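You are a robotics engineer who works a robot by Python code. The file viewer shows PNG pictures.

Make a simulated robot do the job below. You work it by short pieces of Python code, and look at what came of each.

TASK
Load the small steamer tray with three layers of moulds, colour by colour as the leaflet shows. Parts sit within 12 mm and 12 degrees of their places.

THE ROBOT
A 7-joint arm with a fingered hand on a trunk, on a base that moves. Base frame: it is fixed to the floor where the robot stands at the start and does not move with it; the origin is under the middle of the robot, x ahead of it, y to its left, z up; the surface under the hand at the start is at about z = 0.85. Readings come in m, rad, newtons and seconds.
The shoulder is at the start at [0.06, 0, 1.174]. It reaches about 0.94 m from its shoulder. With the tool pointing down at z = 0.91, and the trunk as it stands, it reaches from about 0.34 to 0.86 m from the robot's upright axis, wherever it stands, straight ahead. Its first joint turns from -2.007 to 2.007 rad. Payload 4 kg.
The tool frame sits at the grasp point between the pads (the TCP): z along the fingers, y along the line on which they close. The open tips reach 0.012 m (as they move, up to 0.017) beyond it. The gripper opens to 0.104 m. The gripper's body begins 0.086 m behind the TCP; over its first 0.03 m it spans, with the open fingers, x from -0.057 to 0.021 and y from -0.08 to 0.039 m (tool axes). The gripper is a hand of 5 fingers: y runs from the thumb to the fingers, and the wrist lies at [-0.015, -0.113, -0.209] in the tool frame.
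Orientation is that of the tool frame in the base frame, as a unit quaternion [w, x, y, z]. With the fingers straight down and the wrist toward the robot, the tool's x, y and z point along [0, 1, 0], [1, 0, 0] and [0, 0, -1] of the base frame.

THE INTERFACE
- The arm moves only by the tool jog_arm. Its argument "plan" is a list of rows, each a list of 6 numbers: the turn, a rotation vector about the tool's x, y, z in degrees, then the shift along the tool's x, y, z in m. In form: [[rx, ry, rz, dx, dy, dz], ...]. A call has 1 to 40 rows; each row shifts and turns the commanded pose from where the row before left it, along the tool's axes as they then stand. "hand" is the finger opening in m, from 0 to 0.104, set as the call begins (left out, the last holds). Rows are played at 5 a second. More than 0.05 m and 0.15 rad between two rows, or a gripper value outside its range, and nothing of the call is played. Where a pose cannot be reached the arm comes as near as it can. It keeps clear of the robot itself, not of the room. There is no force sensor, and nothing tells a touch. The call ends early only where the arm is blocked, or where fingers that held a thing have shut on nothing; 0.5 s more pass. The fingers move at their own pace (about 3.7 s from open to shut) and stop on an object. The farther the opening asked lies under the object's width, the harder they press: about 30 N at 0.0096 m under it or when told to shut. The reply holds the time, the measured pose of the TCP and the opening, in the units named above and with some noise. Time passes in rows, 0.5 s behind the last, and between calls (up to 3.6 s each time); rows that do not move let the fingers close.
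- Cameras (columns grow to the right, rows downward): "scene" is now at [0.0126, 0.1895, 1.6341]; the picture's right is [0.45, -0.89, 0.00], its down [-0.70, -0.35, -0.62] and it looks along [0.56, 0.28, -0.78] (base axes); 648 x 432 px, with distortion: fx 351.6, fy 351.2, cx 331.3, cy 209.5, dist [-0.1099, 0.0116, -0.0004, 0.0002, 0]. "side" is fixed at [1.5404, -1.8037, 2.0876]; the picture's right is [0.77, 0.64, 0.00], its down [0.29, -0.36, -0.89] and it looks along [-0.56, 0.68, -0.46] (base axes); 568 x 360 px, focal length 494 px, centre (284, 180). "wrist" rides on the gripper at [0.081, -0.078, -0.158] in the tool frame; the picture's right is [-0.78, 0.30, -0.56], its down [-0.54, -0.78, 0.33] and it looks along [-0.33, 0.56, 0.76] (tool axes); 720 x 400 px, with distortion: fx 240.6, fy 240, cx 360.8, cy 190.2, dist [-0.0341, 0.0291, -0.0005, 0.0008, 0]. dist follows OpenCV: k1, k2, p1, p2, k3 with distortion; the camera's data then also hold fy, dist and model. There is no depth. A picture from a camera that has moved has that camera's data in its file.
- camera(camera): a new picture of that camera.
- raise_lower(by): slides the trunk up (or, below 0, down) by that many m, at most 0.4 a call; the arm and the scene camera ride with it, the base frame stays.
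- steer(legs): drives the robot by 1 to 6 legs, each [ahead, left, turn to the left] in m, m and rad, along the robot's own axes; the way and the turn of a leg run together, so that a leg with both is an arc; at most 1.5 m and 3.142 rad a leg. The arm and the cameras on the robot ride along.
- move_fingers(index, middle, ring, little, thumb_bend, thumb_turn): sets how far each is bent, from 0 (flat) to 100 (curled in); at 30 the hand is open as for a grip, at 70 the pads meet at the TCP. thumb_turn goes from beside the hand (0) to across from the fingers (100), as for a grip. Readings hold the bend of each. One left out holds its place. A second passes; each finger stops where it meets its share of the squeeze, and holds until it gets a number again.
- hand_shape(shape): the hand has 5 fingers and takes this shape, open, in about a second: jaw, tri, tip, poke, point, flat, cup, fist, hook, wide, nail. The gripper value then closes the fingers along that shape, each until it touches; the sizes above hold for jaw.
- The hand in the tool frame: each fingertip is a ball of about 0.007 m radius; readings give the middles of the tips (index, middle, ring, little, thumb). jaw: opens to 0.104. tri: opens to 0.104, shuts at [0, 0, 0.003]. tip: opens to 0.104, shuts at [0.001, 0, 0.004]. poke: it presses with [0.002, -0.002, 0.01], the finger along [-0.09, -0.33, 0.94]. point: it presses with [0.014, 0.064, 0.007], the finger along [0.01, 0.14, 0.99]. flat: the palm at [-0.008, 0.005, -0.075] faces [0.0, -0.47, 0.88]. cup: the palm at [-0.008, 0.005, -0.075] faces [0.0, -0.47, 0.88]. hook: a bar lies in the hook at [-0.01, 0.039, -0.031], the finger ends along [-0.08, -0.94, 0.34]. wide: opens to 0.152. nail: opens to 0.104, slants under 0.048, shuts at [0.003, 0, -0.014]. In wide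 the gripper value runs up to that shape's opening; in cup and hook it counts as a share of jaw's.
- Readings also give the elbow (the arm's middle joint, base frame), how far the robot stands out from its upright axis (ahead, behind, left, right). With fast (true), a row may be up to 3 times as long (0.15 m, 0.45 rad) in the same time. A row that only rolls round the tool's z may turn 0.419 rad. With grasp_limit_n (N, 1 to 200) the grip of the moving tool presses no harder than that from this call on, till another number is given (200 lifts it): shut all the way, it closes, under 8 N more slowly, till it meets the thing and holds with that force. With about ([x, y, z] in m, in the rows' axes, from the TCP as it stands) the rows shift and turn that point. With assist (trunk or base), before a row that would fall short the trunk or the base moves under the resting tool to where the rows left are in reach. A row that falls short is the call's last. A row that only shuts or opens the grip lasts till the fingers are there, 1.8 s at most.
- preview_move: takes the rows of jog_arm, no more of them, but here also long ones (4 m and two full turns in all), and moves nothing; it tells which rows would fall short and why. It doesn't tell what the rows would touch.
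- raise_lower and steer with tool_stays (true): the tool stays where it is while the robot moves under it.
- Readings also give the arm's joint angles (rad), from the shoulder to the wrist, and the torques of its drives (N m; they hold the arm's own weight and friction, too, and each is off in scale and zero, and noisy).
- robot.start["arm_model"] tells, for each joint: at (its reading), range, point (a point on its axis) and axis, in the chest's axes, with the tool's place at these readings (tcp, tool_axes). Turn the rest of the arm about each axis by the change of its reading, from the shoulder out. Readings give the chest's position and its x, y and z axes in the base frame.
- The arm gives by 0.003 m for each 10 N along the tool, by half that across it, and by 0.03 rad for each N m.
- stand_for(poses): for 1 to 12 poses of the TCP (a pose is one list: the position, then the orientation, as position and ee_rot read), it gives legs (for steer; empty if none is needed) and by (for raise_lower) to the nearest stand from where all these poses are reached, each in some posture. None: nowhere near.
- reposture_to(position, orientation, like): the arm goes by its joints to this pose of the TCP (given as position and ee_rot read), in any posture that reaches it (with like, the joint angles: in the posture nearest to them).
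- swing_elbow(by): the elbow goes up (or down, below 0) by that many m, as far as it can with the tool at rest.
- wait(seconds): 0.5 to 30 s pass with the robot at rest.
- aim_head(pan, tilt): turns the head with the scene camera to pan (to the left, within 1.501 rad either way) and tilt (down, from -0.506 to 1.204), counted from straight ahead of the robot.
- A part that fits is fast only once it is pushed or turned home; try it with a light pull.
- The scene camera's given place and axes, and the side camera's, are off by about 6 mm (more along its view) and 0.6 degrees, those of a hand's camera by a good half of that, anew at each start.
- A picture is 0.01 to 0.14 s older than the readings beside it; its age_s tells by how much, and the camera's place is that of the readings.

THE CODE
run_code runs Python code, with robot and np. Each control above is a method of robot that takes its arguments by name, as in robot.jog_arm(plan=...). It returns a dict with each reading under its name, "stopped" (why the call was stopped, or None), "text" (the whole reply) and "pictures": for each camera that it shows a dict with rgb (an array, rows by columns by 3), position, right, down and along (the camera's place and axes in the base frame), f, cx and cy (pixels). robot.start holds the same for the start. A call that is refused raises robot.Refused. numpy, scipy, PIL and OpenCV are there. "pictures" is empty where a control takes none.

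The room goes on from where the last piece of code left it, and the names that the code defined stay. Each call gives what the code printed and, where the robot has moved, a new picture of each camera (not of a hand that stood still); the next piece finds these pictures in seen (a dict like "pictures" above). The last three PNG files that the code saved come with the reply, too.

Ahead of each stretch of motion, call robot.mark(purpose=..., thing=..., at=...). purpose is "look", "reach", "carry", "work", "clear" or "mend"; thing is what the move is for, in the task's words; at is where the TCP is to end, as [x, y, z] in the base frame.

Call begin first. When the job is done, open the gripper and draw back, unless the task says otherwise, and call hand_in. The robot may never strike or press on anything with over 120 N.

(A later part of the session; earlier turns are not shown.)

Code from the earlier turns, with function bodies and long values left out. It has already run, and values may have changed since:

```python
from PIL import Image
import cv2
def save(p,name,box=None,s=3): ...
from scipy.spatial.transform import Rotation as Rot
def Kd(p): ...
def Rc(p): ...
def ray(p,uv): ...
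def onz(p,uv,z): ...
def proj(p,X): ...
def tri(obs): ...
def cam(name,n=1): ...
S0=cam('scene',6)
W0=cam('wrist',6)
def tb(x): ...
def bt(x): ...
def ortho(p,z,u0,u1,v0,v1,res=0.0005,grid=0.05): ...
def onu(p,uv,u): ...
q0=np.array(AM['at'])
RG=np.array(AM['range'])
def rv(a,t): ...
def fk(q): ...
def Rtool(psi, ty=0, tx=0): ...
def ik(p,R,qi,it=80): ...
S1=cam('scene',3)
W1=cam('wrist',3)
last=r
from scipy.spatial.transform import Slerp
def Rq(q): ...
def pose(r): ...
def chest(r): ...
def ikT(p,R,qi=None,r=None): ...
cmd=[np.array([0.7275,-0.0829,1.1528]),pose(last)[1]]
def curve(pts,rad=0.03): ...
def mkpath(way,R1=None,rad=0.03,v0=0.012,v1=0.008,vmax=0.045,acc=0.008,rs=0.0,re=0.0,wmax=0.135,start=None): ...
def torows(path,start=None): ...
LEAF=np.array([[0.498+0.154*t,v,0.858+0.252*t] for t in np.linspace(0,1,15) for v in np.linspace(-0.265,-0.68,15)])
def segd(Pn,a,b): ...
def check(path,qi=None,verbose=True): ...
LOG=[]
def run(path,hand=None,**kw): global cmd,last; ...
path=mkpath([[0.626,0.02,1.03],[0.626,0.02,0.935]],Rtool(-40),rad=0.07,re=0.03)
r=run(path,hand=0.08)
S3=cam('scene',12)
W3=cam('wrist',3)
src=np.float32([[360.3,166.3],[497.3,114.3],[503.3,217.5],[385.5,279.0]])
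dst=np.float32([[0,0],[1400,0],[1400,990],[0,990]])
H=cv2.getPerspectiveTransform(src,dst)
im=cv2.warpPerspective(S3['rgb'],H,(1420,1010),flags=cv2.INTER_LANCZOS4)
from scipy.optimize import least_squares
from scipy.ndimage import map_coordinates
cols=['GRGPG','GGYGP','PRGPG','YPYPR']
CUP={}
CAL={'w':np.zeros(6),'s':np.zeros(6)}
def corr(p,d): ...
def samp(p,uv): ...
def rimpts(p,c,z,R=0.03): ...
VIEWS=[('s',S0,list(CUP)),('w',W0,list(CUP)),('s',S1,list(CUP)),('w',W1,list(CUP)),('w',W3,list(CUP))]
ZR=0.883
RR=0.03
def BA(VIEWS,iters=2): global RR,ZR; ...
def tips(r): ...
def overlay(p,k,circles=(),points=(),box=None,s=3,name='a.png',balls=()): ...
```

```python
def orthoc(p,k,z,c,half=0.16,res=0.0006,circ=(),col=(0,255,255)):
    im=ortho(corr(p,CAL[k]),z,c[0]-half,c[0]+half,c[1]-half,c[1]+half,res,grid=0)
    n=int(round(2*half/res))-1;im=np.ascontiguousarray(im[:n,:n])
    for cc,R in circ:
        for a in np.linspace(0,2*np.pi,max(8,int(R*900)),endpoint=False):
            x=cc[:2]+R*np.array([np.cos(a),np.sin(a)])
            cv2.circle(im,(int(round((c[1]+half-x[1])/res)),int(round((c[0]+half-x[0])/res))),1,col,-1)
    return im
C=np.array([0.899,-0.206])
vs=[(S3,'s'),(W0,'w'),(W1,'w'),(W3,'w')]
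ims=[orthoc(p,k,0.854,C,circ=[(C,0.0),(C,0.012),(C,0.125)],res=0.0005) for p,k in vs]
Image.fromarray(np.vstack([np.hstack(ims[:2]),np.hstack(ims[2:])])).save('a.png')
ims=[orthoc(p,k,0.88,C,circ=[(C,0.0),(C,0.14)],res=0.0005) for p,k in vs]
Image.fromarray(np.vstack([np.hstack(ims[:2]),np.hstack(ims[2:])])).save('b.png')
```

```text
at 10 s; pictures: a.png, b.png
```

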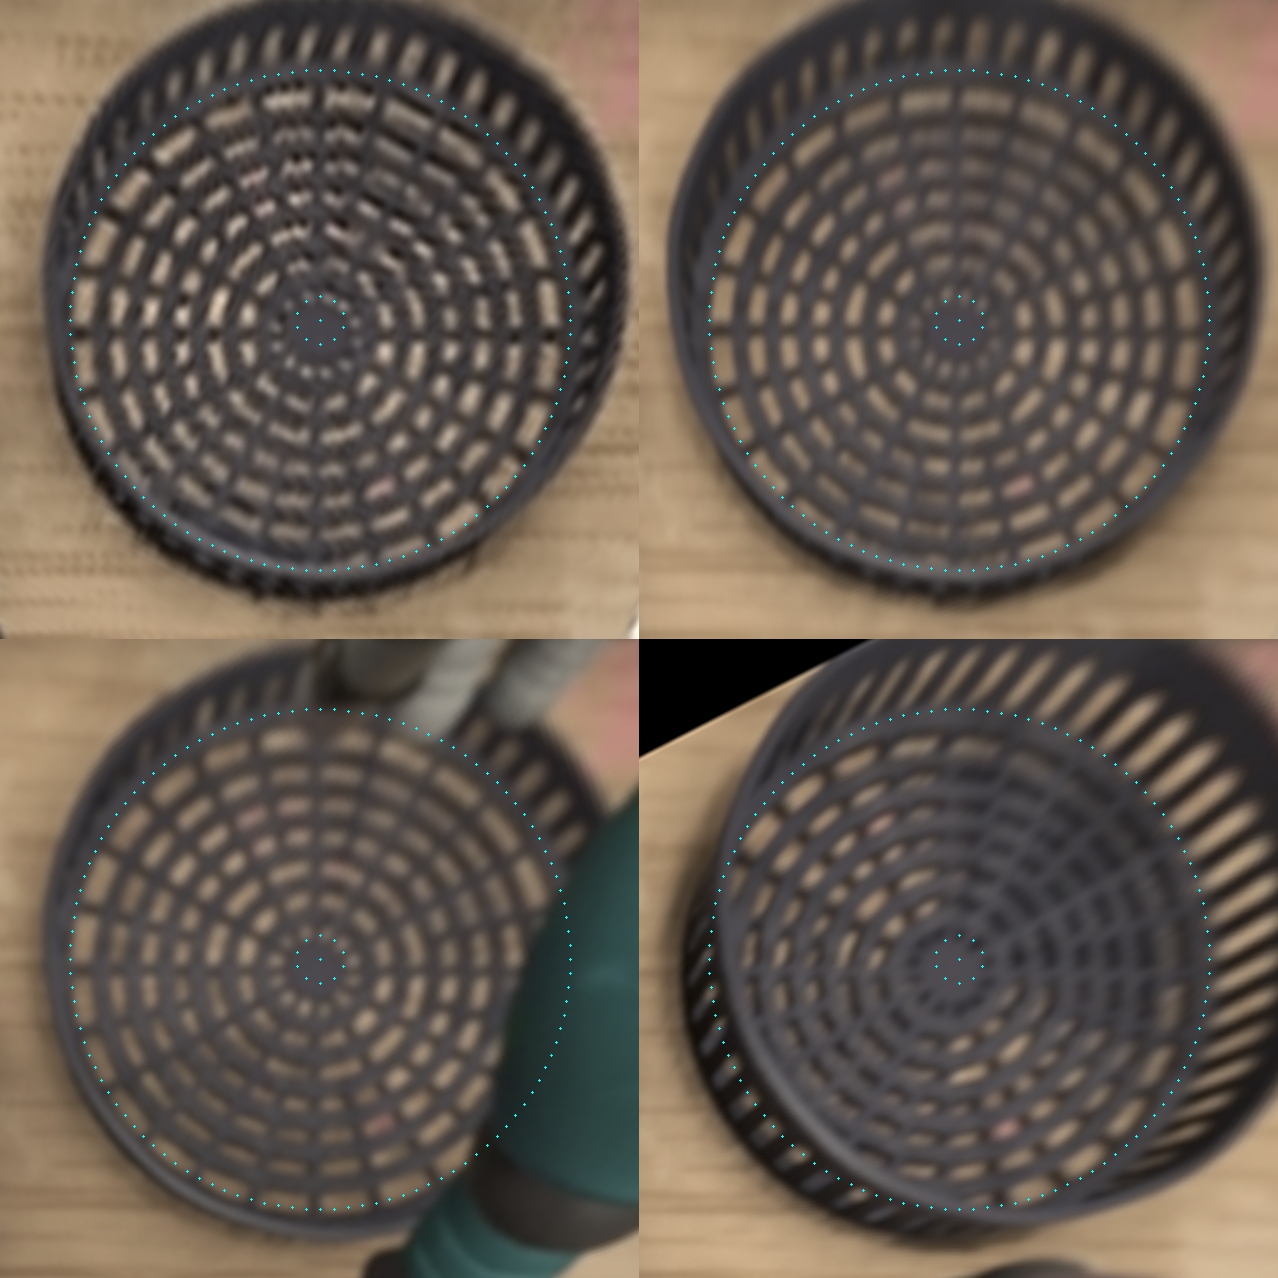

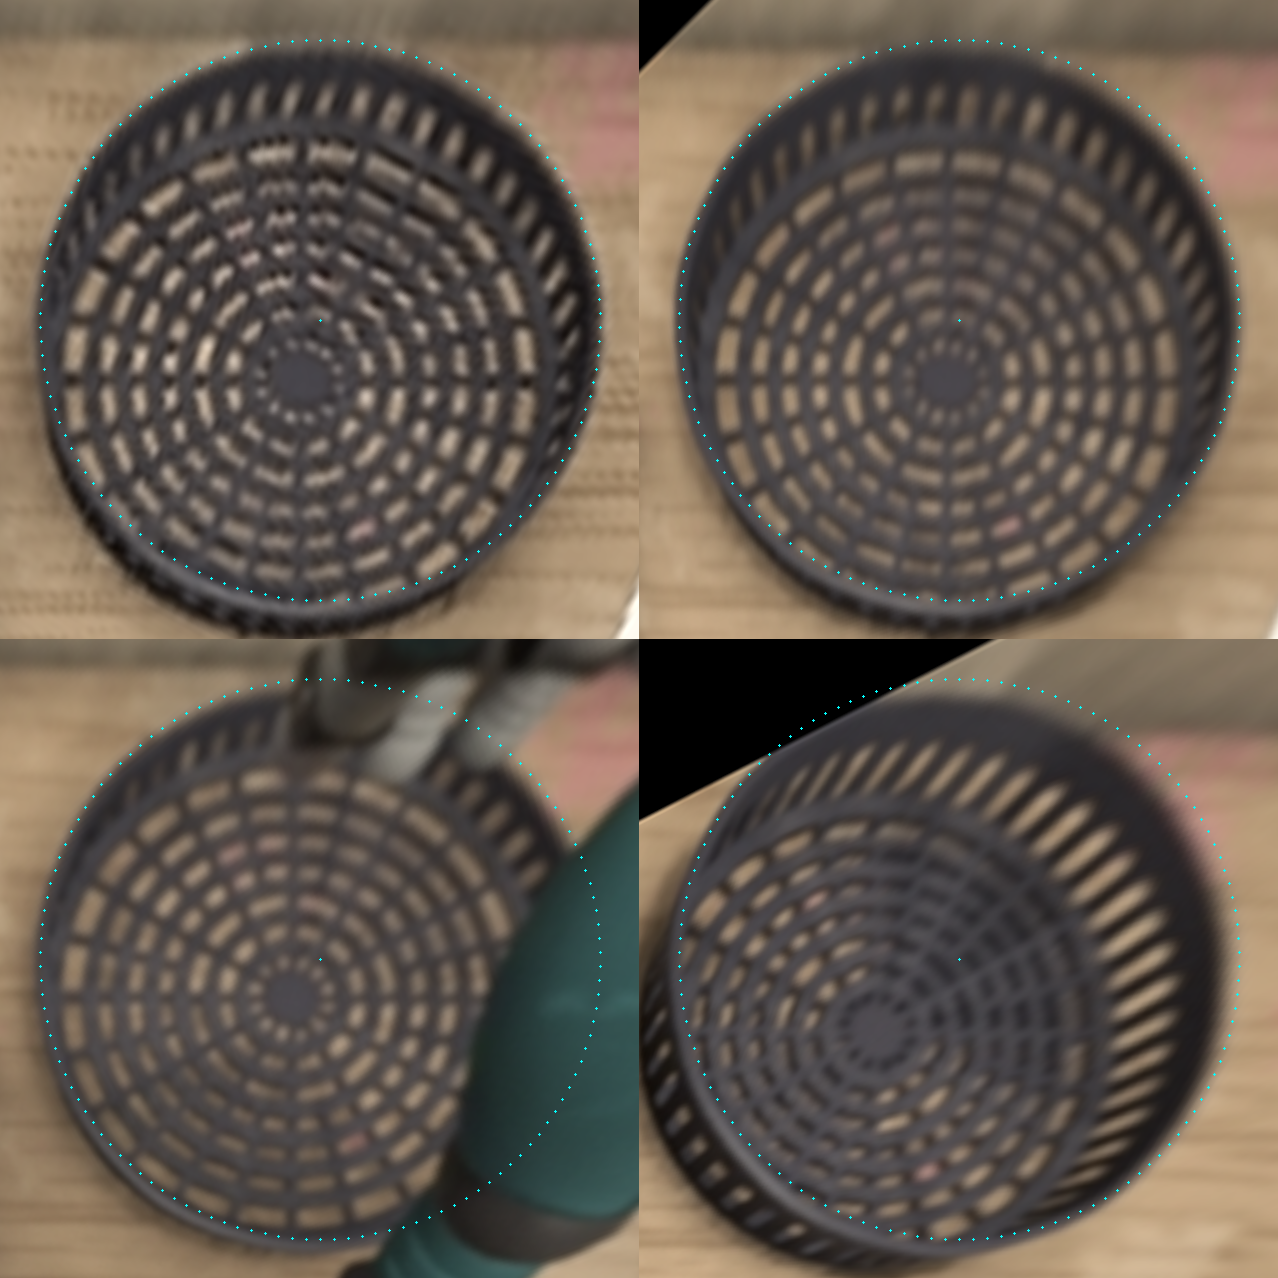

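```python
C=np.array([0.894,-0.2045]);pch=0.064;hh=pch*3**.5/2;a3=pch/3**.5
PL={'Yt':(a3,0),'Yl':(-a3/2,pch/2),'Yr':(-a3/2,-pch/2),'Gl':(a3,pch),'Gr':(a3,-pch),'Gb':(-2*a3,0),
 'Ptl':(a3+hh,pch/2),'Ptr':(a3+hh,-pch/2),'Pl':(-a3/2,1.5*pch),'Pr':(-a3/2,-1.5*pch),'Pbl':(-2*a3,pch),'Pbr':(-2*a3,-pch),'2c':(0,0)}
for a in [30,90,150,-150,-90,-30]: PL[f'2_{a}']=(pch*np.cos(np.radians(a)),pch*np.sin(np.radians(a)))
for a in [60,-60,180]: PL[f'3_{a}']=(a3*np.cos(np.radians(a)),a3*np.sin(np.radians(a)))
PL={k:np.array(v,float) for k,v in PL.items()}
def mark(purpose,thing,at): robot.mark(purpose=purpose,thing=thing,at=[float(x) for x in tb(at)])
ZG=0.881
g=np.r_[CUP['Y30']+[0.0008,-0.0004],ZG]
mark('reach','yellow mould',g)
r=run(mkpath([g],v1=0.006))
W4=cam('wrist',2);t4=tips(last)
r=run([tuple(cmd)],hand=0.0,grasp_limit_n=8);print(r['text'])
W5=cam('wrist',2)
cs=[(np.r_[c,ZR],RR) for c in CUP.values()]
overlay(W4,'w',cs,box=(240,130,480,340),s=4,balls=t4[[0,4]],name='a.png')
overlay(W5,'w',cs,box=(240,130,480,340),s=4,balls=tips(last)[[0,4]],name='b.png')
```

```text
t 11.7 stopped None pos [0.6253 0.0237 0.883 ] err mm [-0.5  0.9  2. ] deg [ 0.09  0.14 -0.07] w 0.0767 tips [-0.0003, 0.0475, 0.0046] [0.0004, -0.0481, 0.0028] q [-1.08, 0.913, -0.686, 2.136, -0.977, 0.124, 2.332] chest z 1.174
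t 13.6 stopped None pos [0.6251 0.0234 0.8828] err mm [-0.7  0.6  1.8] deg [ 0.09  0.14 -0.07] w 0.0518 tips [-0.0002, 0.0316, 0.0042] [-0.0009, -0.0354, 0.0026] q [-1.08, 0.915, -0.686, 2.136, -0.977, 0.124, 2.332] chest z 1.174
time: 13.6
position: [0.5644, 0.2697, 0.8828]
ee_rot: [-0.001, 0.802, 0.597, -0.001]
gripper_width: 0.0518
shape: tip
bend: [50.0, 97.0, 99.0, 100.0, 49.0, 100.0]
fingertips: [[-0.0002, 0.0316, 0.0042], [-0.0082, -0.002, -0.0537], [-0.0252, -0.0066, -0.0615], [-0.0359, -0.0071, -0.0675], [-0.0009, -0.0354, 0.0026]]
joint angles: [-1.08, 0.915, -0.686, 2.136, -0.977, 0.124, 2.332]
joint torques: [-0.61, -10.09, -4.32, -1.53, -0.07, 0.82, 0.05]
elbow: [0.2664, 0.309, 1.3887]
joints allow a turn about the tool's z of: [2.967, -6.283]
trunk travel left (down, up): [-0.754, 0.236]
robot x, y, heading: [0.1925, 0.0048, 0.416]
stands out: [0.496, 0.276, 0.326, 0.276]
chest position: [0.1909, 0.0093, 1.174]
chest axes: [[0.9138, 0.4063, -0.0011], [-0.4063, 0.9138, -0.0016], [0.0003, 0.0019, 1.0]]
head pan, tilt: [-0.499, 0.88]
at 14 s; pictures: scene, wrist, side, a.png, b.png
```

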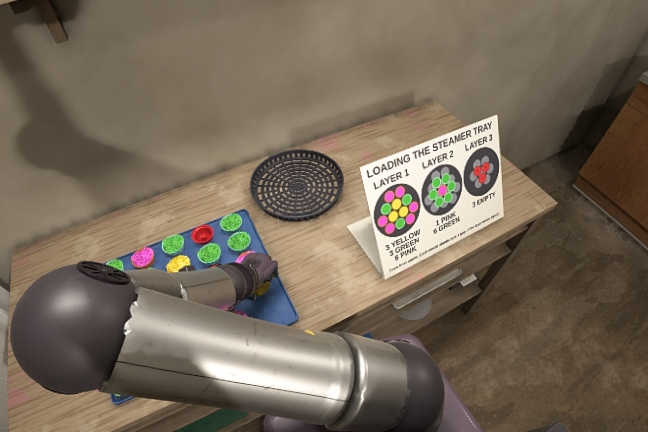

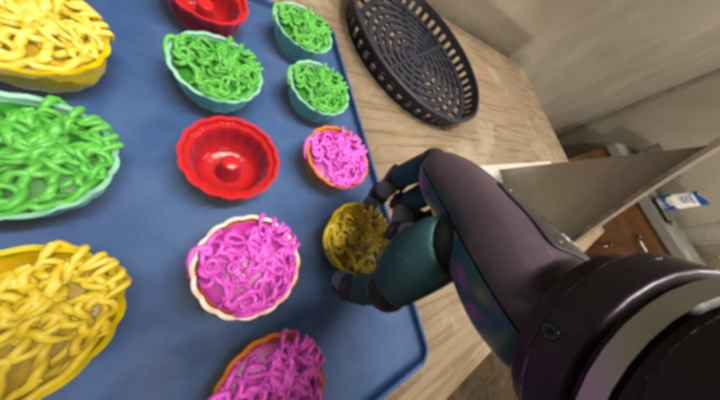

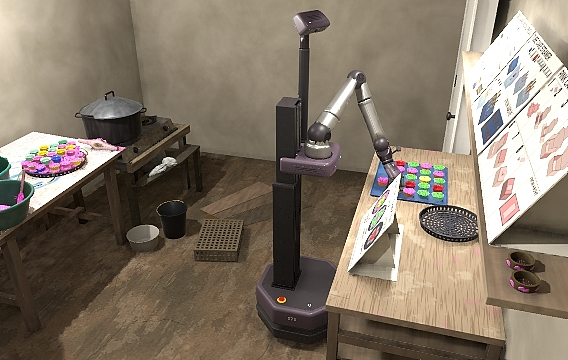

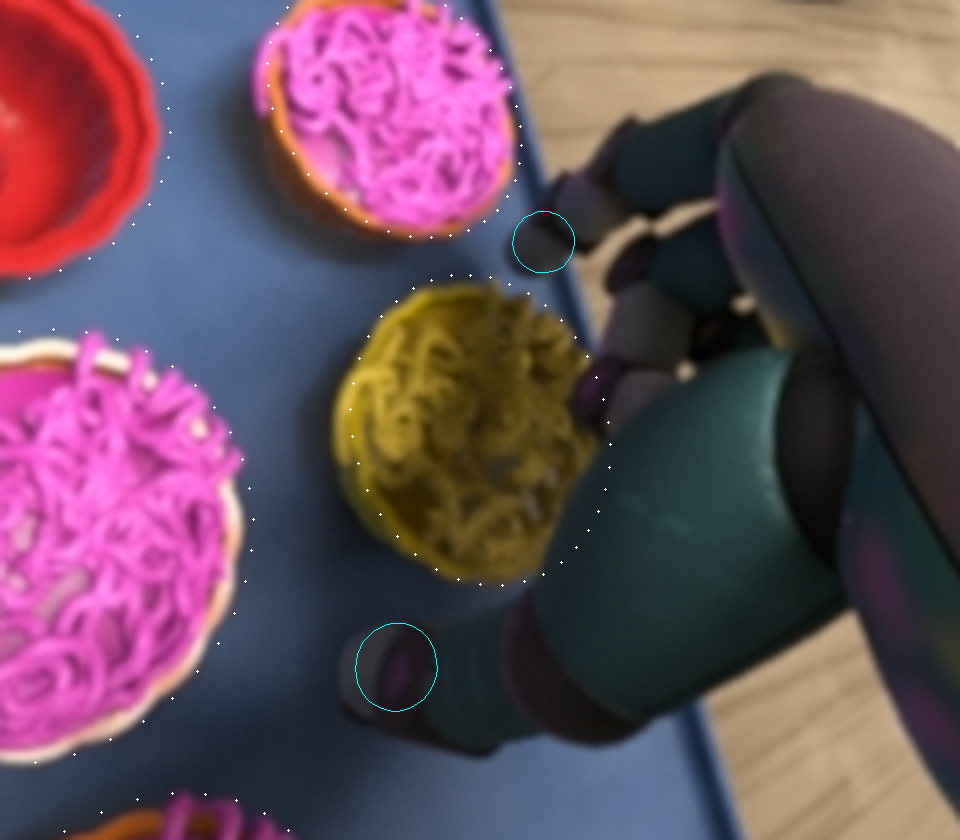

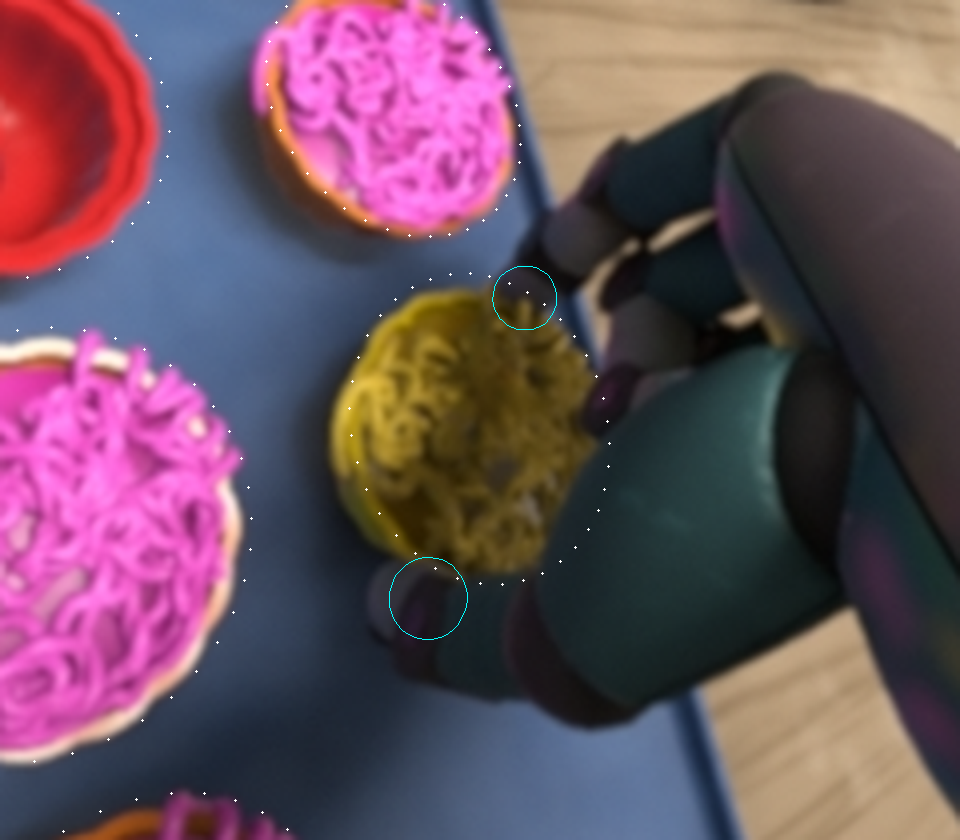

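```python
def ik2(p,R,qi,Wt=np.ones(7),it=12):
    q=np.array(qi,float)
    for k in range(it):
        pp,RR_,pts,axs=fk(q)
        e=np.r_[p-pp,0.3*Rot.from_matrix(R@RR_.T).as_rotvec()]
        if np.linalg.norm(e)<1e-5: break
        J=np.r_[np.cross(axs,pp-pts).T,0.3*axs.T]
        dq=Wt*(J.T@np.linalg.solve((J*Wt)@J.T+1e-5*np.eye(6),e))
        dq*=min(1,0.1/np.abs(dq).max());q=np.clip(q+dq,RG[:,0],RG[:,1])
    return q,np.linalg.norm(e),pts
cp,cR=chest(last)
for Wt in [np.ones(7),np.array([1,1,1,1,2,2,2.]),np.array([1,1,1,1,4,4,4.])]:
    q=q0.copy()
    for p,R in path: q,e,_=ik2(cR.T@(p-cp),cR.T@R,q,Wt)
    q2,e,_=ik2(cR.T@(cmd[0]-cp),cR.T@cmd[1],q,Wt)
    print(q,q2)
VIEWS.append(('w',W4,[n for n in CUP if n!='Y30']))
BA(VIEWS,2)
print({k:np.round(v,4).tolist() for k,v in CUP.items()})
save(np.clip(255*(W5['rgb']/255.)**0.55,0,255).astype(np.uint8),'a.png',(300,150,460,320),6)
save(seen['side'],'b.png',(365,135,425,205),12)
```

```text
[-0.9817  0.6757 -0.5952  2.1631 -0.9877  0.298   2.184 ] [-1.0681  0.916  -0.6741  2.1296 -1.019   0.1303  2.3706]
[-0.6019  0.5859 -0.1585  2.1631 -1.3375  0.5198  2.4235] [-0.6303  0.7653 -0.1783  2.1296 -1.5473  0.4777  2.7089]
[-0.4274  0.5801  0.0386  2.1631 -1.4177  0.6142  2.4578] [-0.4437  0.7556  0.0287  2.1296 -1.6164  0.6066  2.7061]
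cal {'w': array([-0.0011, -0.0015,  0.0023,  0.0045,  0.0073,  0.0039]), 's': array([ 0.0004, -0.0047, -0.0028,  0.005 ,  0.005 , -0.0081])} z 0.8810341264469462 R [0.0307 0.0307] sd [0.0015 0.0012 0.002  0.0021 0.0018 0.0019 0.0016 0.0022 0.0026 0.0022 0.002  0.0023 0.0024 0.0001 0.0001 0.0013 0.0013]
[0.5, 0.57, 0.4, 0.35, 0.56, 0.7]
[[ 0.0001 -0.0002 -0.     -0.0001 -0.0004  0.0001]
 [-0.0003  0.0004  0.0004  0.0007 -0.      0.0015]
 [-0.0001  0.      0.      0.0003  0.0007 -0.0005]
 [-0.0002 -0.0003 -0.0004  0.0001  0.0007 -0.0013]
 [-0.0002 -0.0002  0.0002  0.0002  0.0007 -0.0003]
 [ 0.0006 -0.0001 -0.0001 -0.0004 -0.0004  0.0007]]
{'G00': [0.8359, 0.0221], 'R01': [0.8359, 0.1041], 'G02': [0.8419, 0.1848], 'P03': [0.8377, 0.268], 'G04': [0.8382, 0.3498], 'G10': [0.7655, 0.0225], 'G11': [0.7663, 0.1042], 'Y12': [0.767, 0.1864], 'G13': [0.7673, 0.2678], 'P14': [0.768, 0.3501], 'P20': [0.6951, 0.0229], 'R21': [0.6955, 0.1048], 'G22': [0.6967, 0.1865], 'P23': [0.697, 0.2684], 'G24': [0.6974, 0.3502], 'Y30': [0.6254, 0.0231], 'P31': [0.6259, 0.1051], 'Y32': [0.6268, 0.187], 'P33': [0.6267, 0.2686], 'R34': [0.6269, 0.351], 'P41': [0.556, 0.1054], 'G44': [0.5399, 0.3661]}
at 14 s; pictures: a.png, b.png
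```

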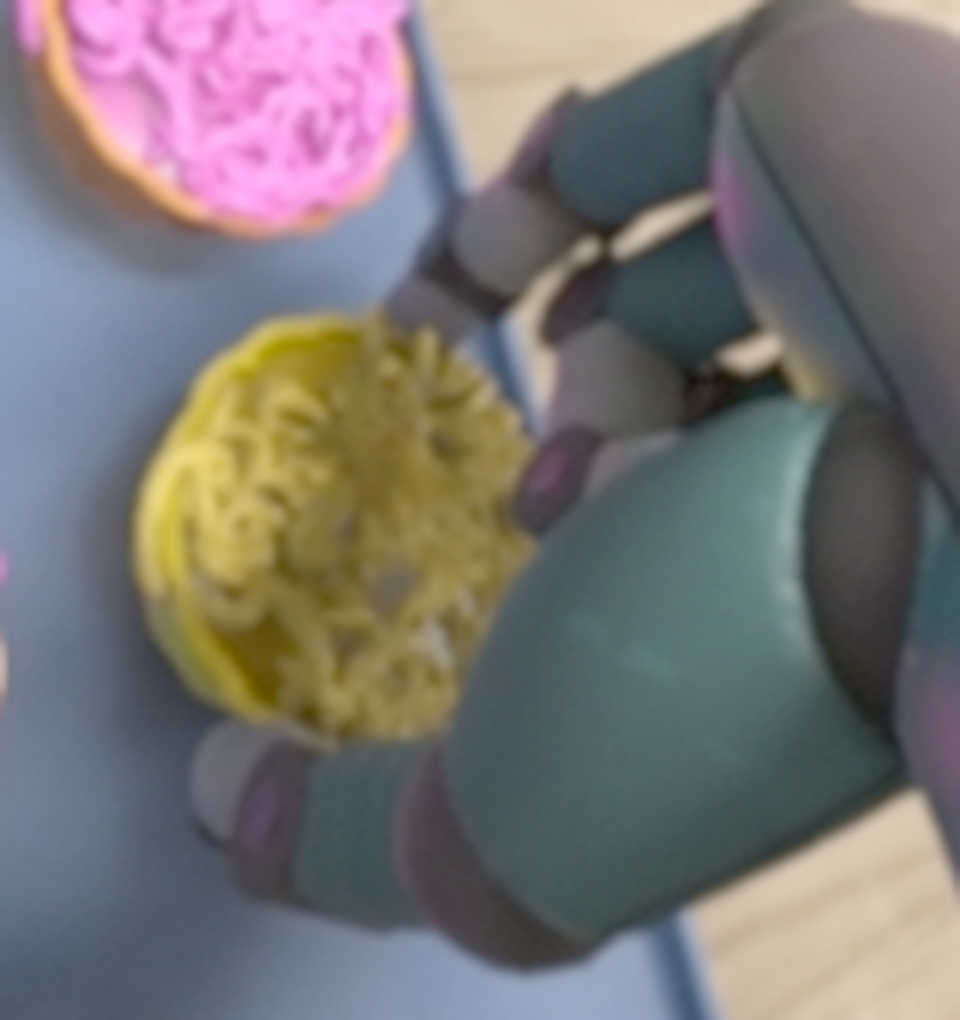

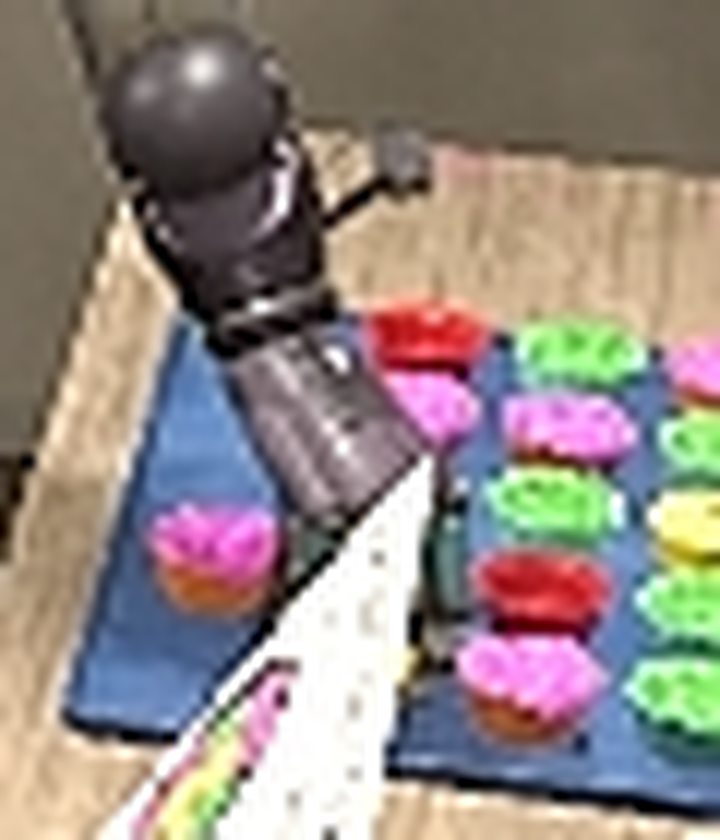

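```python
def ikT(p,R,qi=None,r=None):
    r=r or last;cp,cR=chest(r)
    q,e,pts=ik2(cR.T@(np.array(p)-cp),cR.T@R,r['joint angles'] if qi is None else qi,it=30)
    return q,e,pts@cR.T+cp
ZR=0.881
MAT=[n for n in CUP if n!='Y30']
mark('carry','yellow mould',np.r_[C+PL['Yt'],ZG])
path=mkpath([cmd[0]+[0,0,0.03],cmd[0]+[0.008,-0.02,0.052]],v0=0.005,v1=0.012,acc=0.005);check(path)
r=run(path)
W6=cam('wrist',2)
def gam(p,g=0.6):
    q=dict(p);q['rgb']=np.clip(255*(p['rgb']/255.)**g,0,255).astype(np.uint8);return q
a=np.hstack([gam(W5)['rgb'][150:320,300:440],gam(W6)['rgb'][150:320,300:440]]);save(a,'a.png',None,5)
save(cam('side'),'b.png',(365,135,425,205),10)
```

```text
rows 5 ikerr 0.0000 leaf clear 0.219 min|q6| 0.12 max dq 0.06 qend [-0.96  0.7  -0.64  2.16 -1.    0.24  2.17]
t 15.2 stopped None pos [0.634  0.0037 0.9329] err mm [ 0.2  0.9 -0.1] deg [ 0.09  0.14 -0.07] w 0.0518 tips [-0.0002, 0.0316, 0.0042] [-0.0009, -0.0354, 0.0026] q [-0.955, 0.688, -0.627, 2.169, -1.023, 0.25, 2.182] chest z 1.1736
at 15 s; pictures: scene, wrist, side, a.png, b.png
```

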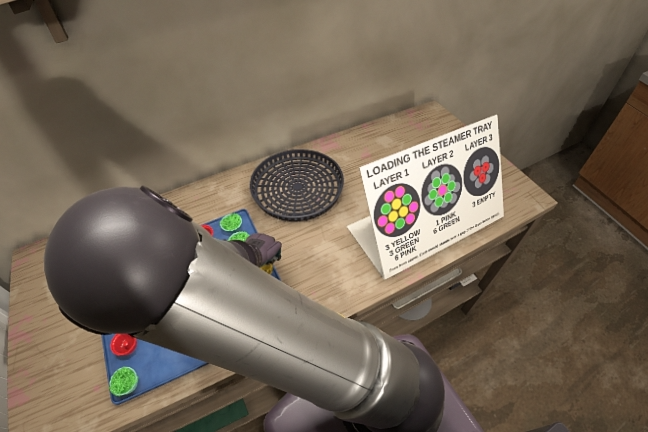

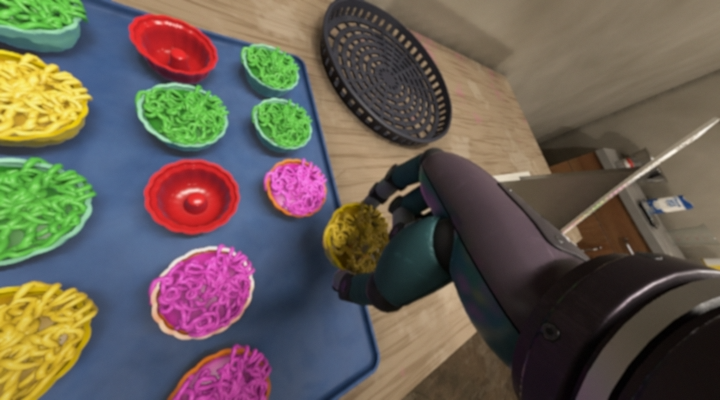

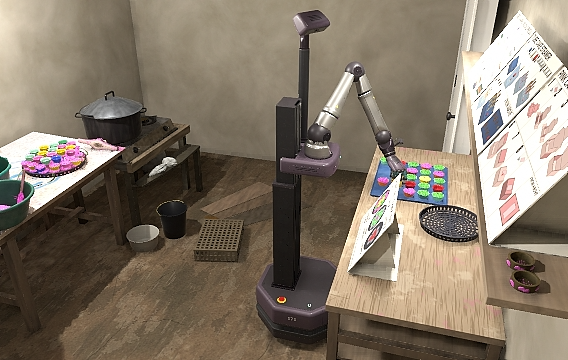

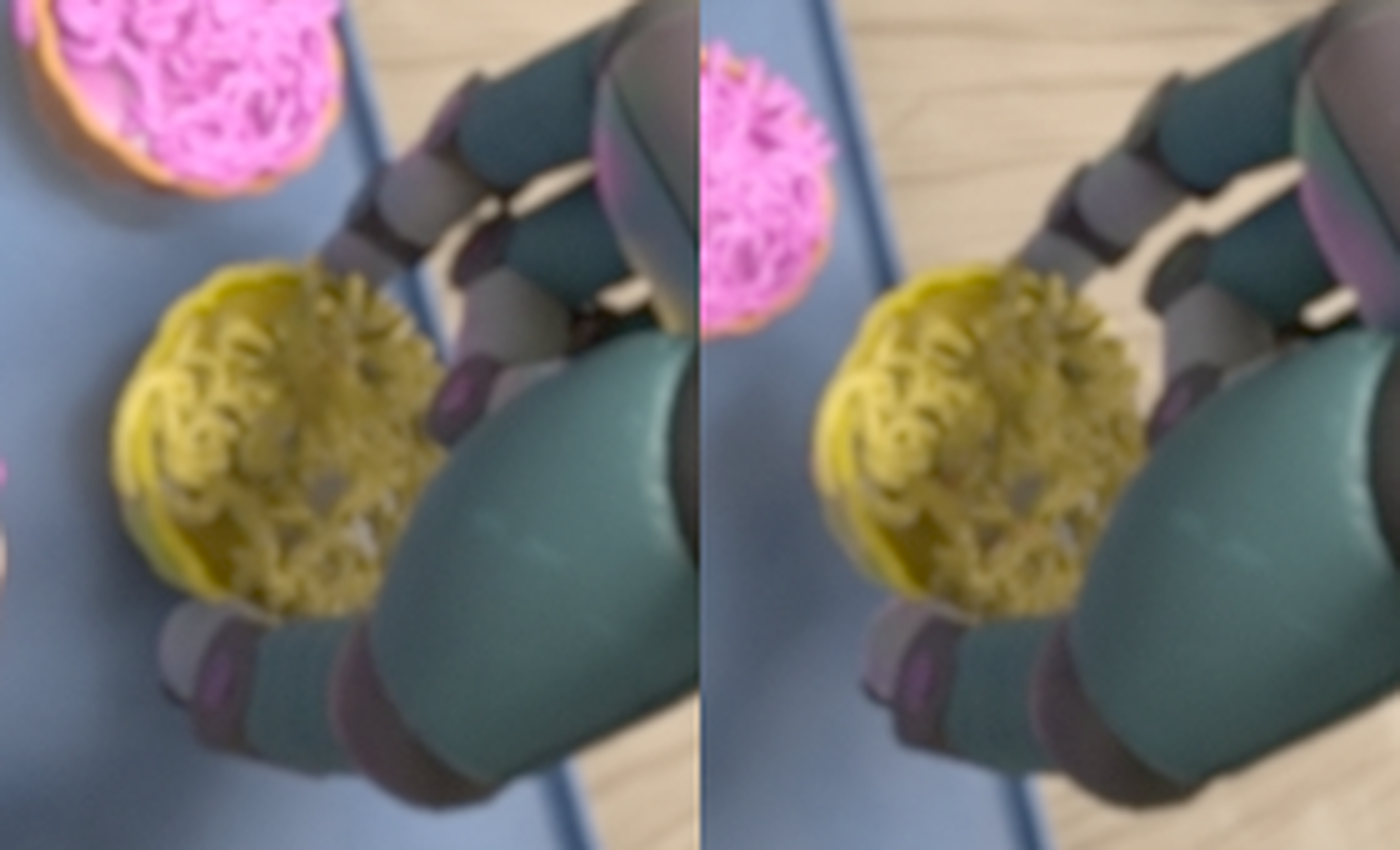

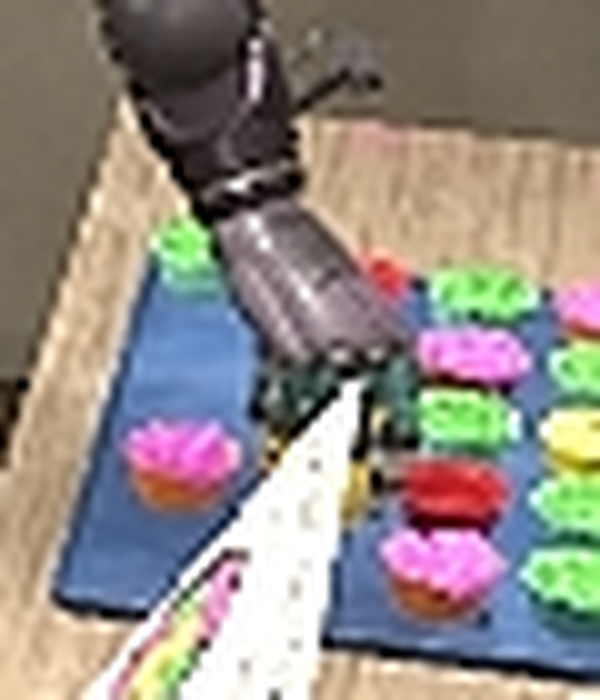

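```python
OFF=np.array([0.0,-0.0015,0])
R1=Rtool(-40);tg=np.r_[C+PL['Yt'],ZG]-R1@OFF
path=mkpath([tg+[0,0,0.062],tg+[0,0,0.012]],R1,rad=[(0.07,0.04)],v1=0.008);check(path)
r=run(path)
W7=cam('wrist',2);S7=cam('scene',2)
ims=[orthoc(p,k,0.853,C,circ=[(C,0.0),(C,0.012),(C,0.125)],res=0.0005) for p,k in [(W7,'w'),(S7,'s')]]
ims2=[orthoc(p,k,0.879,C,circ=[(C,0.14),(C+PL['Yt'],0.03)],res=0.0005) for p,k in [(W7,'w'),(S7,'s')]]
Image.fromarray(np.vstack([np.hstack(ims),np.hstack(ims2)])).save('a.png')
```

```text
rows 14 ikerr 0.0000 leaf clear 0.120 min|q6| 0.23 max dq 0.16 qend [ 0.14  1.17  0.01  1.04 -0.78  0.49  1.19]
t 18.4 stopped None pos [ 0.9302 -0.2063  0.8928] err mm [-1.9 -0.8 -0.2] deg [ 0.2   0.16 -0.07] w 0.0518 tips [-0.0002, 0.0316, 0.0042] [0.0017, -0.0347, 0.0031] q [0.143, 1.157, 0.007, 1.065, -0.785, 0.48, 1.194] chest z 1.1749
at 18 s; pictures: scene, wrist, side, a.png
```

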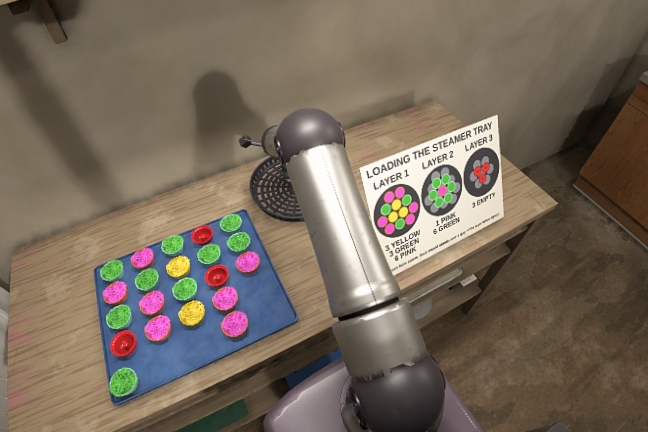

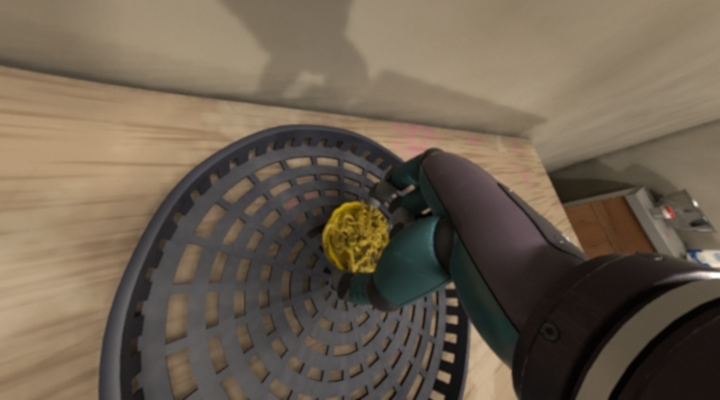

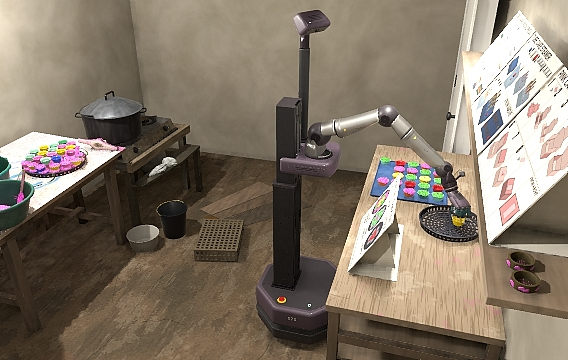

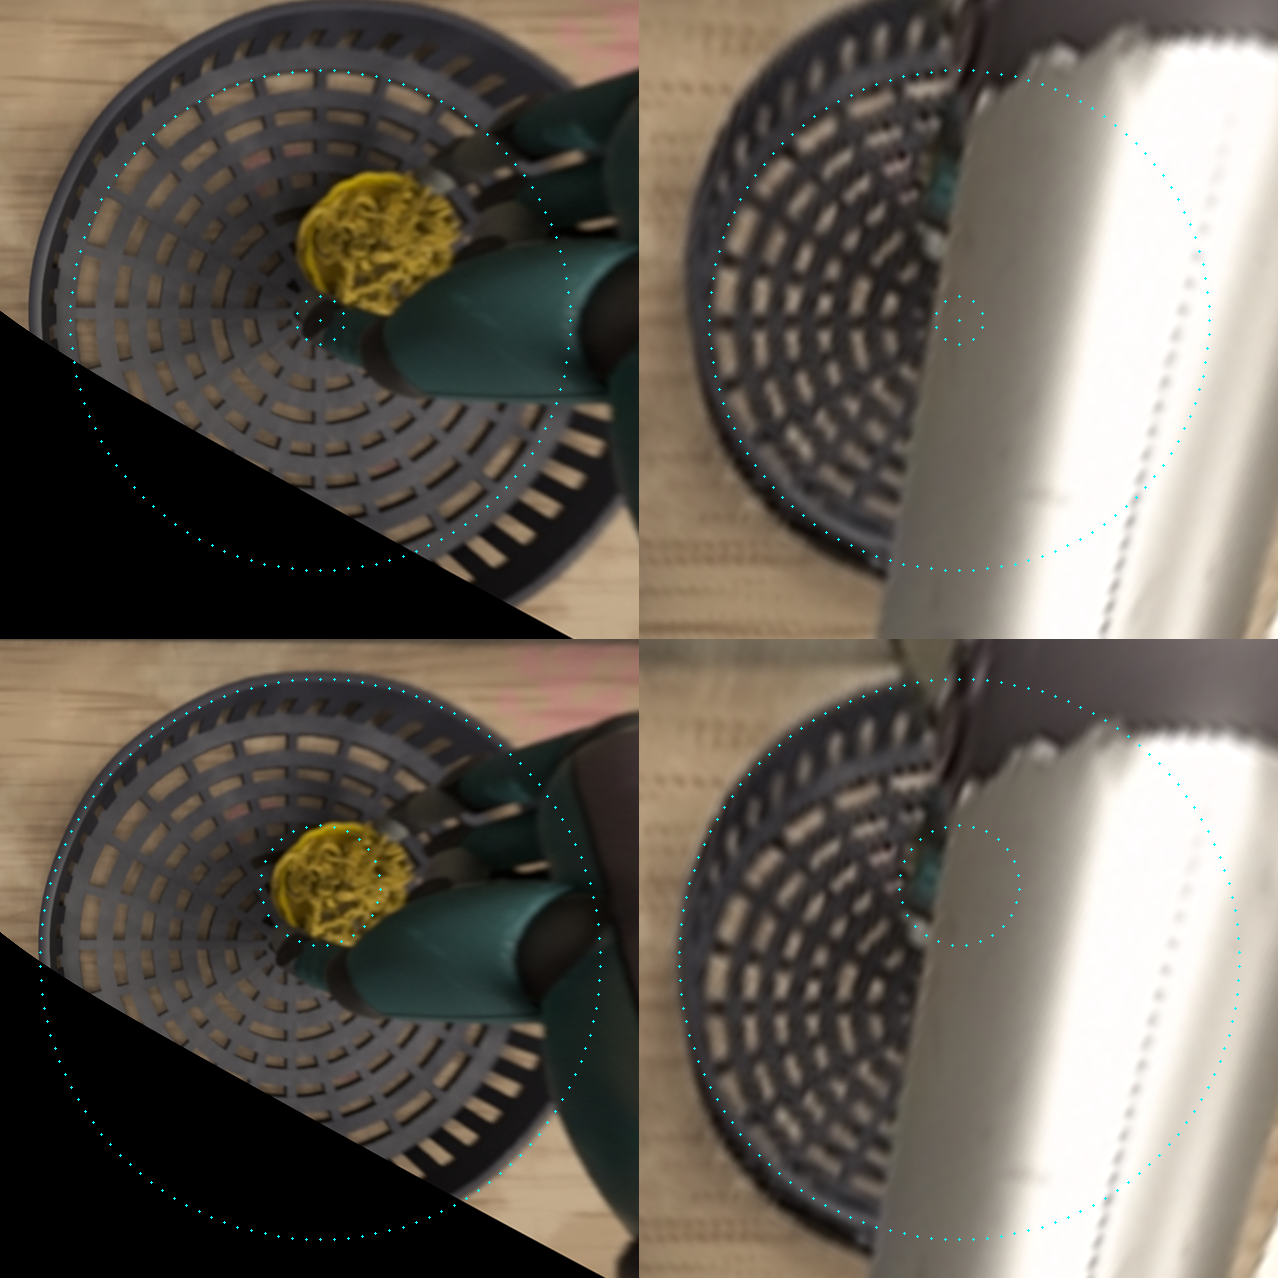

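```python
from scipy.optimize import minimize
from scipy.ndimage import gaussian_filter
HANDPOLY=np.array([[318,310],[318,225],[340,196],[362,190],[372,165],[430,143],[500,172],[590,250],[720,260],[720,400],[505,400],[455,295],[390,318],[325,335]],np.int32)
HM=np.zeros((400,720),np.uint8);cv2.fillPoly(HM,[HANDPOLY],255)
def fittray(p,k,z=0.853):
    pc=corr(p,CAL[k]);res=0.001;half=0.13
    im=ortho(pc,z,C[0]-half,C[0]+half,C[1]-half,C[1]+half,res,0).astype(float)
    pm=dict(pc);pm['rgb']=(255-HM) if k=='w' else np.full(p['rgb'].shape[:2],255,np.uint8)
    m=ortho(pm,z,C[0]-half,C[0]+half,C[1]-half,C[1]+half,res,0)>250
    uu,vv=np.meshgrid(half-res*np.arange(im.shape[0]),half-res*np.arange(im.shape[1]),indexing='ij')
    m&=(np.hypot(uu,vv)<0.106)&(np.hypot(uu,vv)>0.026)
    w=im[:,:,0];w=w/np.maximum(gaussian_filter(w*m,8)/np.maximum(gaussian_filter(m*1.,8),1e-3),1)-1
    uu,vv,w=uu[m],vv[m],w[m]
    def f(x):
        r=np.hypot(uu-x[0]*1e-3,vv-x[1]*1e-3);a=np.arctan2(vv-x[1]*1e-3,uu-x[0]*1e-3)
        ring=np.cos(2*np.pi*(r/(x[2]*1e-3/7)-x[3]*0.1))
        d=np.abs((a-x[4]*0.01+np.pi/12)%(np.pi/6)-np.pi/12)*r
        t=(ring+1)*(1-np.exp(-(d/0.003)**2));t-=t.mean()
        return -(t@w)/np.linalg.norm(t)/np.linalg.norm(w)
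    best=min((minimize(f,[a,0,b,1,0],method='Powell') for a in (0,3) for b in (112,116)),key=lambda s:s.fun)
    return best.x,best.fun,bt(pc['position'])
TF=[]
for nm,p,k in [('S0',S0,'s'),('S3',S3,'s'),('W0',W0,'w'),('W1',W1,'w'),('W3',W3,'w'),('W7',W7,'w')]:
    x,f,o=fittray(p,k);print(nm,x,round(f,2),o,'r6',x[2]/7*(6+x[3]*.1));TF.append((p,k,x))
```

```text
S0 [ -3.8966   2.5084 112.0859   2.1513  -0.5706] -0.79 [0.0888 0.1686 1.6392] r6 99.51830954569283
S3 [ -1.4637   0.2591 112.3009   2.1736  -0.6395] -0.81 [0.1906 0.0464 1.6408] r6 99.74501542567822
W0 [ -0.8325   0.4274 111.7397   2.2421  -0.6518] -0.83 [ 0.4605 -0.1309  1.311 ] r6 99.35593982864985
W1 [ -0.4204   0.8155 109.9226   3.1313  -0.4693] -0.81 [ 0.6531 -0.0021  1.3094] r6 99.13650381995089
W3 [ -4.5318   7.7569 109.776    2.1303  -0.86  ] -0.63 [0.6193 0.1319 1.0916] r6 97.43460203536702
W7 [  4.5601   2.6871 109.4793   2.2691  -1.233 ] -0.55 [ 0.9257 -0.0959  1.0497] r6 97.38819859644084
at 18 s; pictures: none, as the robot has not moved
```

```python
def ncc_z(pa,pb,box,zs,res=0.001,sig=(1,8),maskf=None):
    out=[]
    for z in zs:
        ims=[];ms=[]
        for p in (pa,pb):
            pc=corr(p,CAL['w']);c=ortho(pc,z,*box,res,0).astype(float)
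            pm=dict(pc);pm['rgb']=255-HM;m=ortho(pm,z,*box,res,0)>250
            if maskf is not None: m&=maskf(c)
            ims.append(c.mean(2));ms.append(m)
        m=cv2.erode((ms[0]&ms[1]).astype(np.uint8),np.ones((5,5)))>0
        hp=[(gaussian_filter(i*m,sig[0])/np.maximum(gaussian_filter(m*1.,sig[0]),1e-3)-gaussian_filter(i*m,sig[1])/np.maximum(gaussian_filter(m*1.,sig[1]),1e-3))[m] for i in ims]
        out.append(np.corrcoef(*hp)[0,1])
    i=int(np.argmax(out));return round(zs[i],4),round(out[i],2)
zs=np.arange(0.835,0.865,0.001)
wood=lambda c:(c[:,:,0]>c[:,:,2]+20)&(c[:,:,0]>110)
blue=lambda c:(c[:,:,2]>c[:,:,0]+10)
for n,(a,b) in {'0-1':(W0,W1),'0-3':(W0,W3),'0-4':(W0,W4),'0-6':(W0,W6)}.items():
    print(n,'table',ncc_z(a,b,(0.55,0.78,-0.2,-0.05),zs,maskf=wood),'mat',ncc_z(a,b,(0.53,0.86,-0.015,0.16),zs,maskf=blue),'lip',ncc_z(a,b,(0.53,0.88,-0.05,-0.015),zs))
print('0-7',ncc_z(W0,W7,(0.93,1.05,-0.1,0.1),zs,maskf=wood),'1-7',ncc_z(W1,W7,(0.93,1.05,-0.1,0.1),zs,maskf=wood))
print('1-3 lip',ncc_z(W1,W3,(0.86,0.91,0.0,0.2),zs),ncc_z(W1,W3,(0.6,0.88,-0.05,-0.015),zs),'mat',ncc_z(W1,W3,(0.53,0.86,-0.015,0.16),zs,maskf=blue))
print(last['joint torques'])
```

```text
0-1 table (np.float64(0.85), np.float64(0.95)) mat (np.float64(0.865), np.float64(0.44)) lip (np.float64(0.847), np.float64(0.8))
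0-3 table (np.float64(0.851), np.float64(0.91)) mat (np.float64(0.859), np.float64(0.33)) lip (np.float64(0.854), np.float64(0.76))
0-4 table (np.float64(0.845), np.float64(0.74)) mat (np.float64(0.854), np.float64(0.12)) lip (np.float64(0.855), np.float64(0.57))
0-6 table (np.float64(0.849), np.float64(0.95)) mat (np.float64(0.859), np.float64(0.36)) lip (np.float64(0.853), np.float64(0.78))
0-7 (np.float64(0.847), np.float64(0.82)) 1-7 (np.float64(0.844), np.float64(0.76))
1-3 lip (np.float64(0.859), np.float64(0.31)) (np.float64(0.857), np.float64(0.83)) mat (np.float64(0.851), np.float64(0.21))
[-0.96, -16.59, -1.88, -6.87, -0.44, -0.48, 0.08]
at 18 s; pictures: none, as the robot has not moved
```

```python
C=np.array([0.8972,-0.2048])
def force(r,r0):
    q=np.array(r['joint angles']);pp,R_,pts,axs=fk(q);J=np.cross(axs,pp-pts)
    dt=np.array(r['joint torques'])-np.array(r0['joint torques'])
    return np.round(-np.linalg.lstsq(J,dt,rcond=None)[0],1),np.round(dt,2)
r0=last
tg=np.r_[C+PL['Yt'],0.8800]-R1@np.array([0.001,-0.0015,0])
r=run(mkpath([tg],v0=0.005,v1=0.003,acc=0.002));print(force(r,r0))
W8=cam('wrist',2)
def inhand(*ps): save(np.hstack([gam(p)['rgb'][150:320,300:420] for p in ps]),'a.png',None,4)
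inhand(W6,W7,W8)
```

```text
t 19.3 stopped None pos [ 0.9332 -0.2076  0.8802] err mm [-1.5 -1.1  0.2] deg [ 0.09  0.14 -0.07] w 0.0517 tips [-0.0002, 0.0316, 0.0042] [0.0017, -0.0347, 0.0031] q [0.141, 1.19, 0.0, 1.038, -0.785, 0.473, 1.199] chest z 1.175
(array([ 0.2, -0.2,  0.7]), array([-0.19,  0.57,  0.04,  0.34,  0.12,  0.08, -0.01]))
at 19 s; pictures: scene, wrist, side, a.png
```

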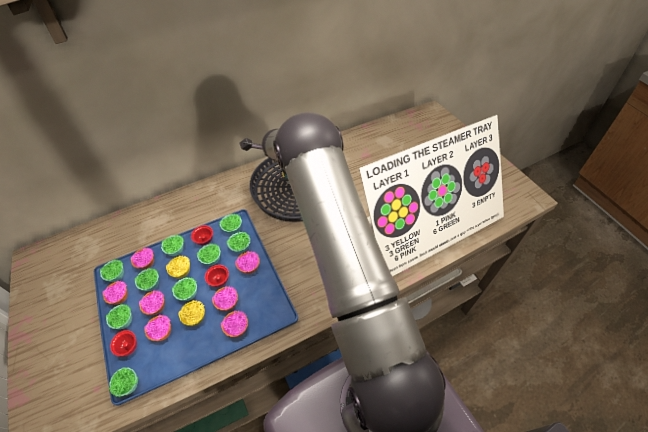

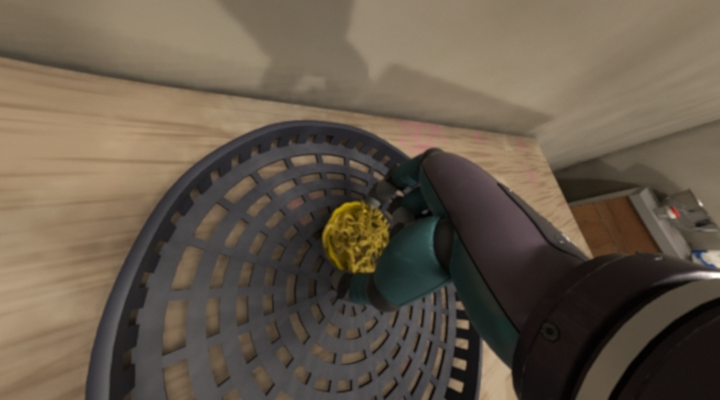

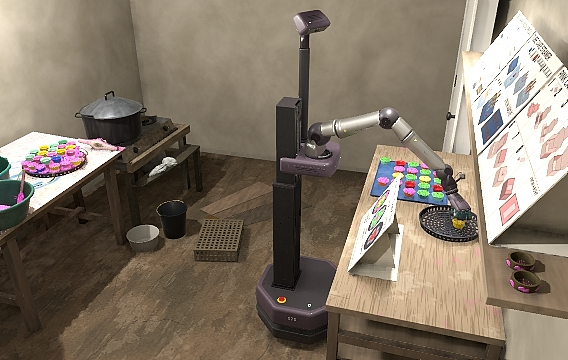

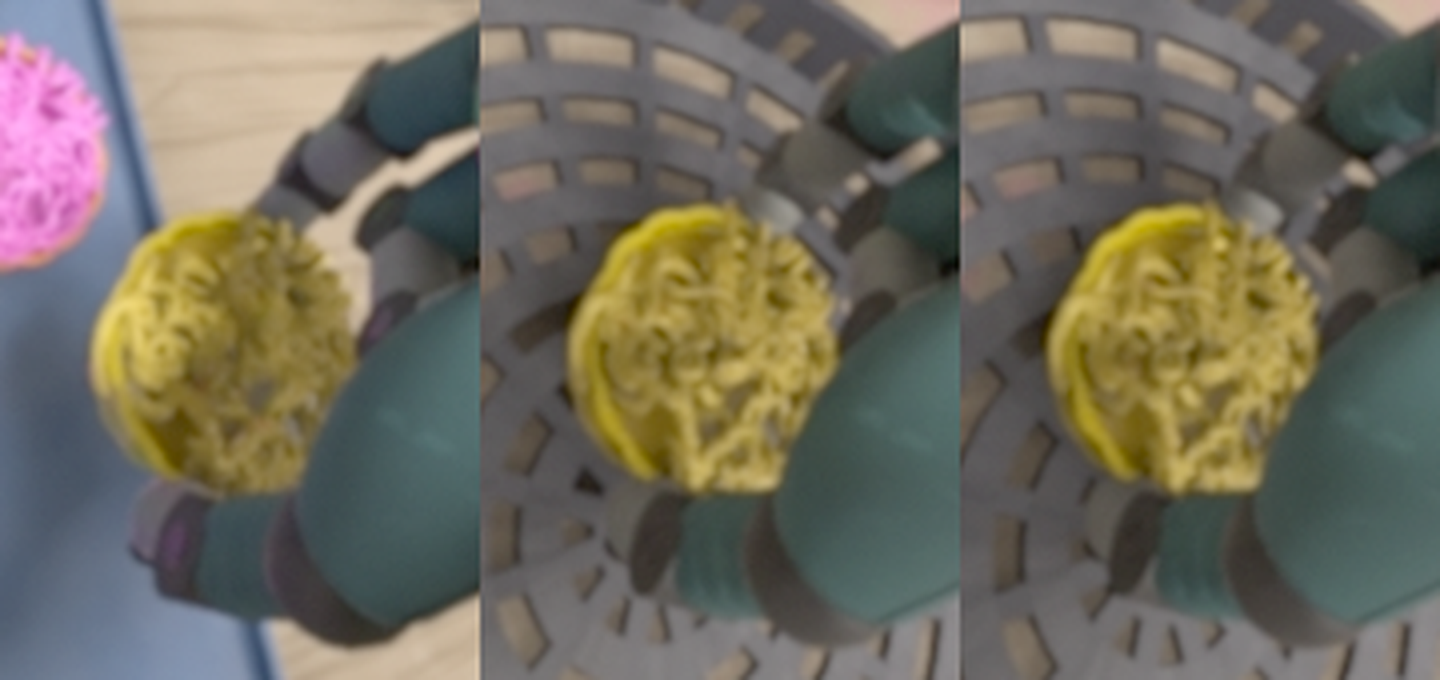

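```python
r=run([(cmd[0]+[0,0,-0.0015],cmd[1])]);print(force(r,r0))
W9=cam('wrist',2);inhand(W7,W8,W9)
```

```text
t 19.7 stopped None pos [ 0.9335 -0.2084  0.8807] err mm [-1.1 -1.9  2.2] deg [ 0.11  0.03 -0.07] w 0.0516 tips [-0.0002, 0.0316, 0.0042] [0.0017, -0.0347, 0.0031] q [0.138, 1.19, -0.003, 1.038, -0.785, 0.471, 1.203] chest z 1.175
(array([ 2.7, -1.1,  1.2]), array([-0.43,  1.65,  0.29,  1.78,  0.21,  0.22, -0.04]))
at 20 s; pictures: scene, wrist, side, a.png
```

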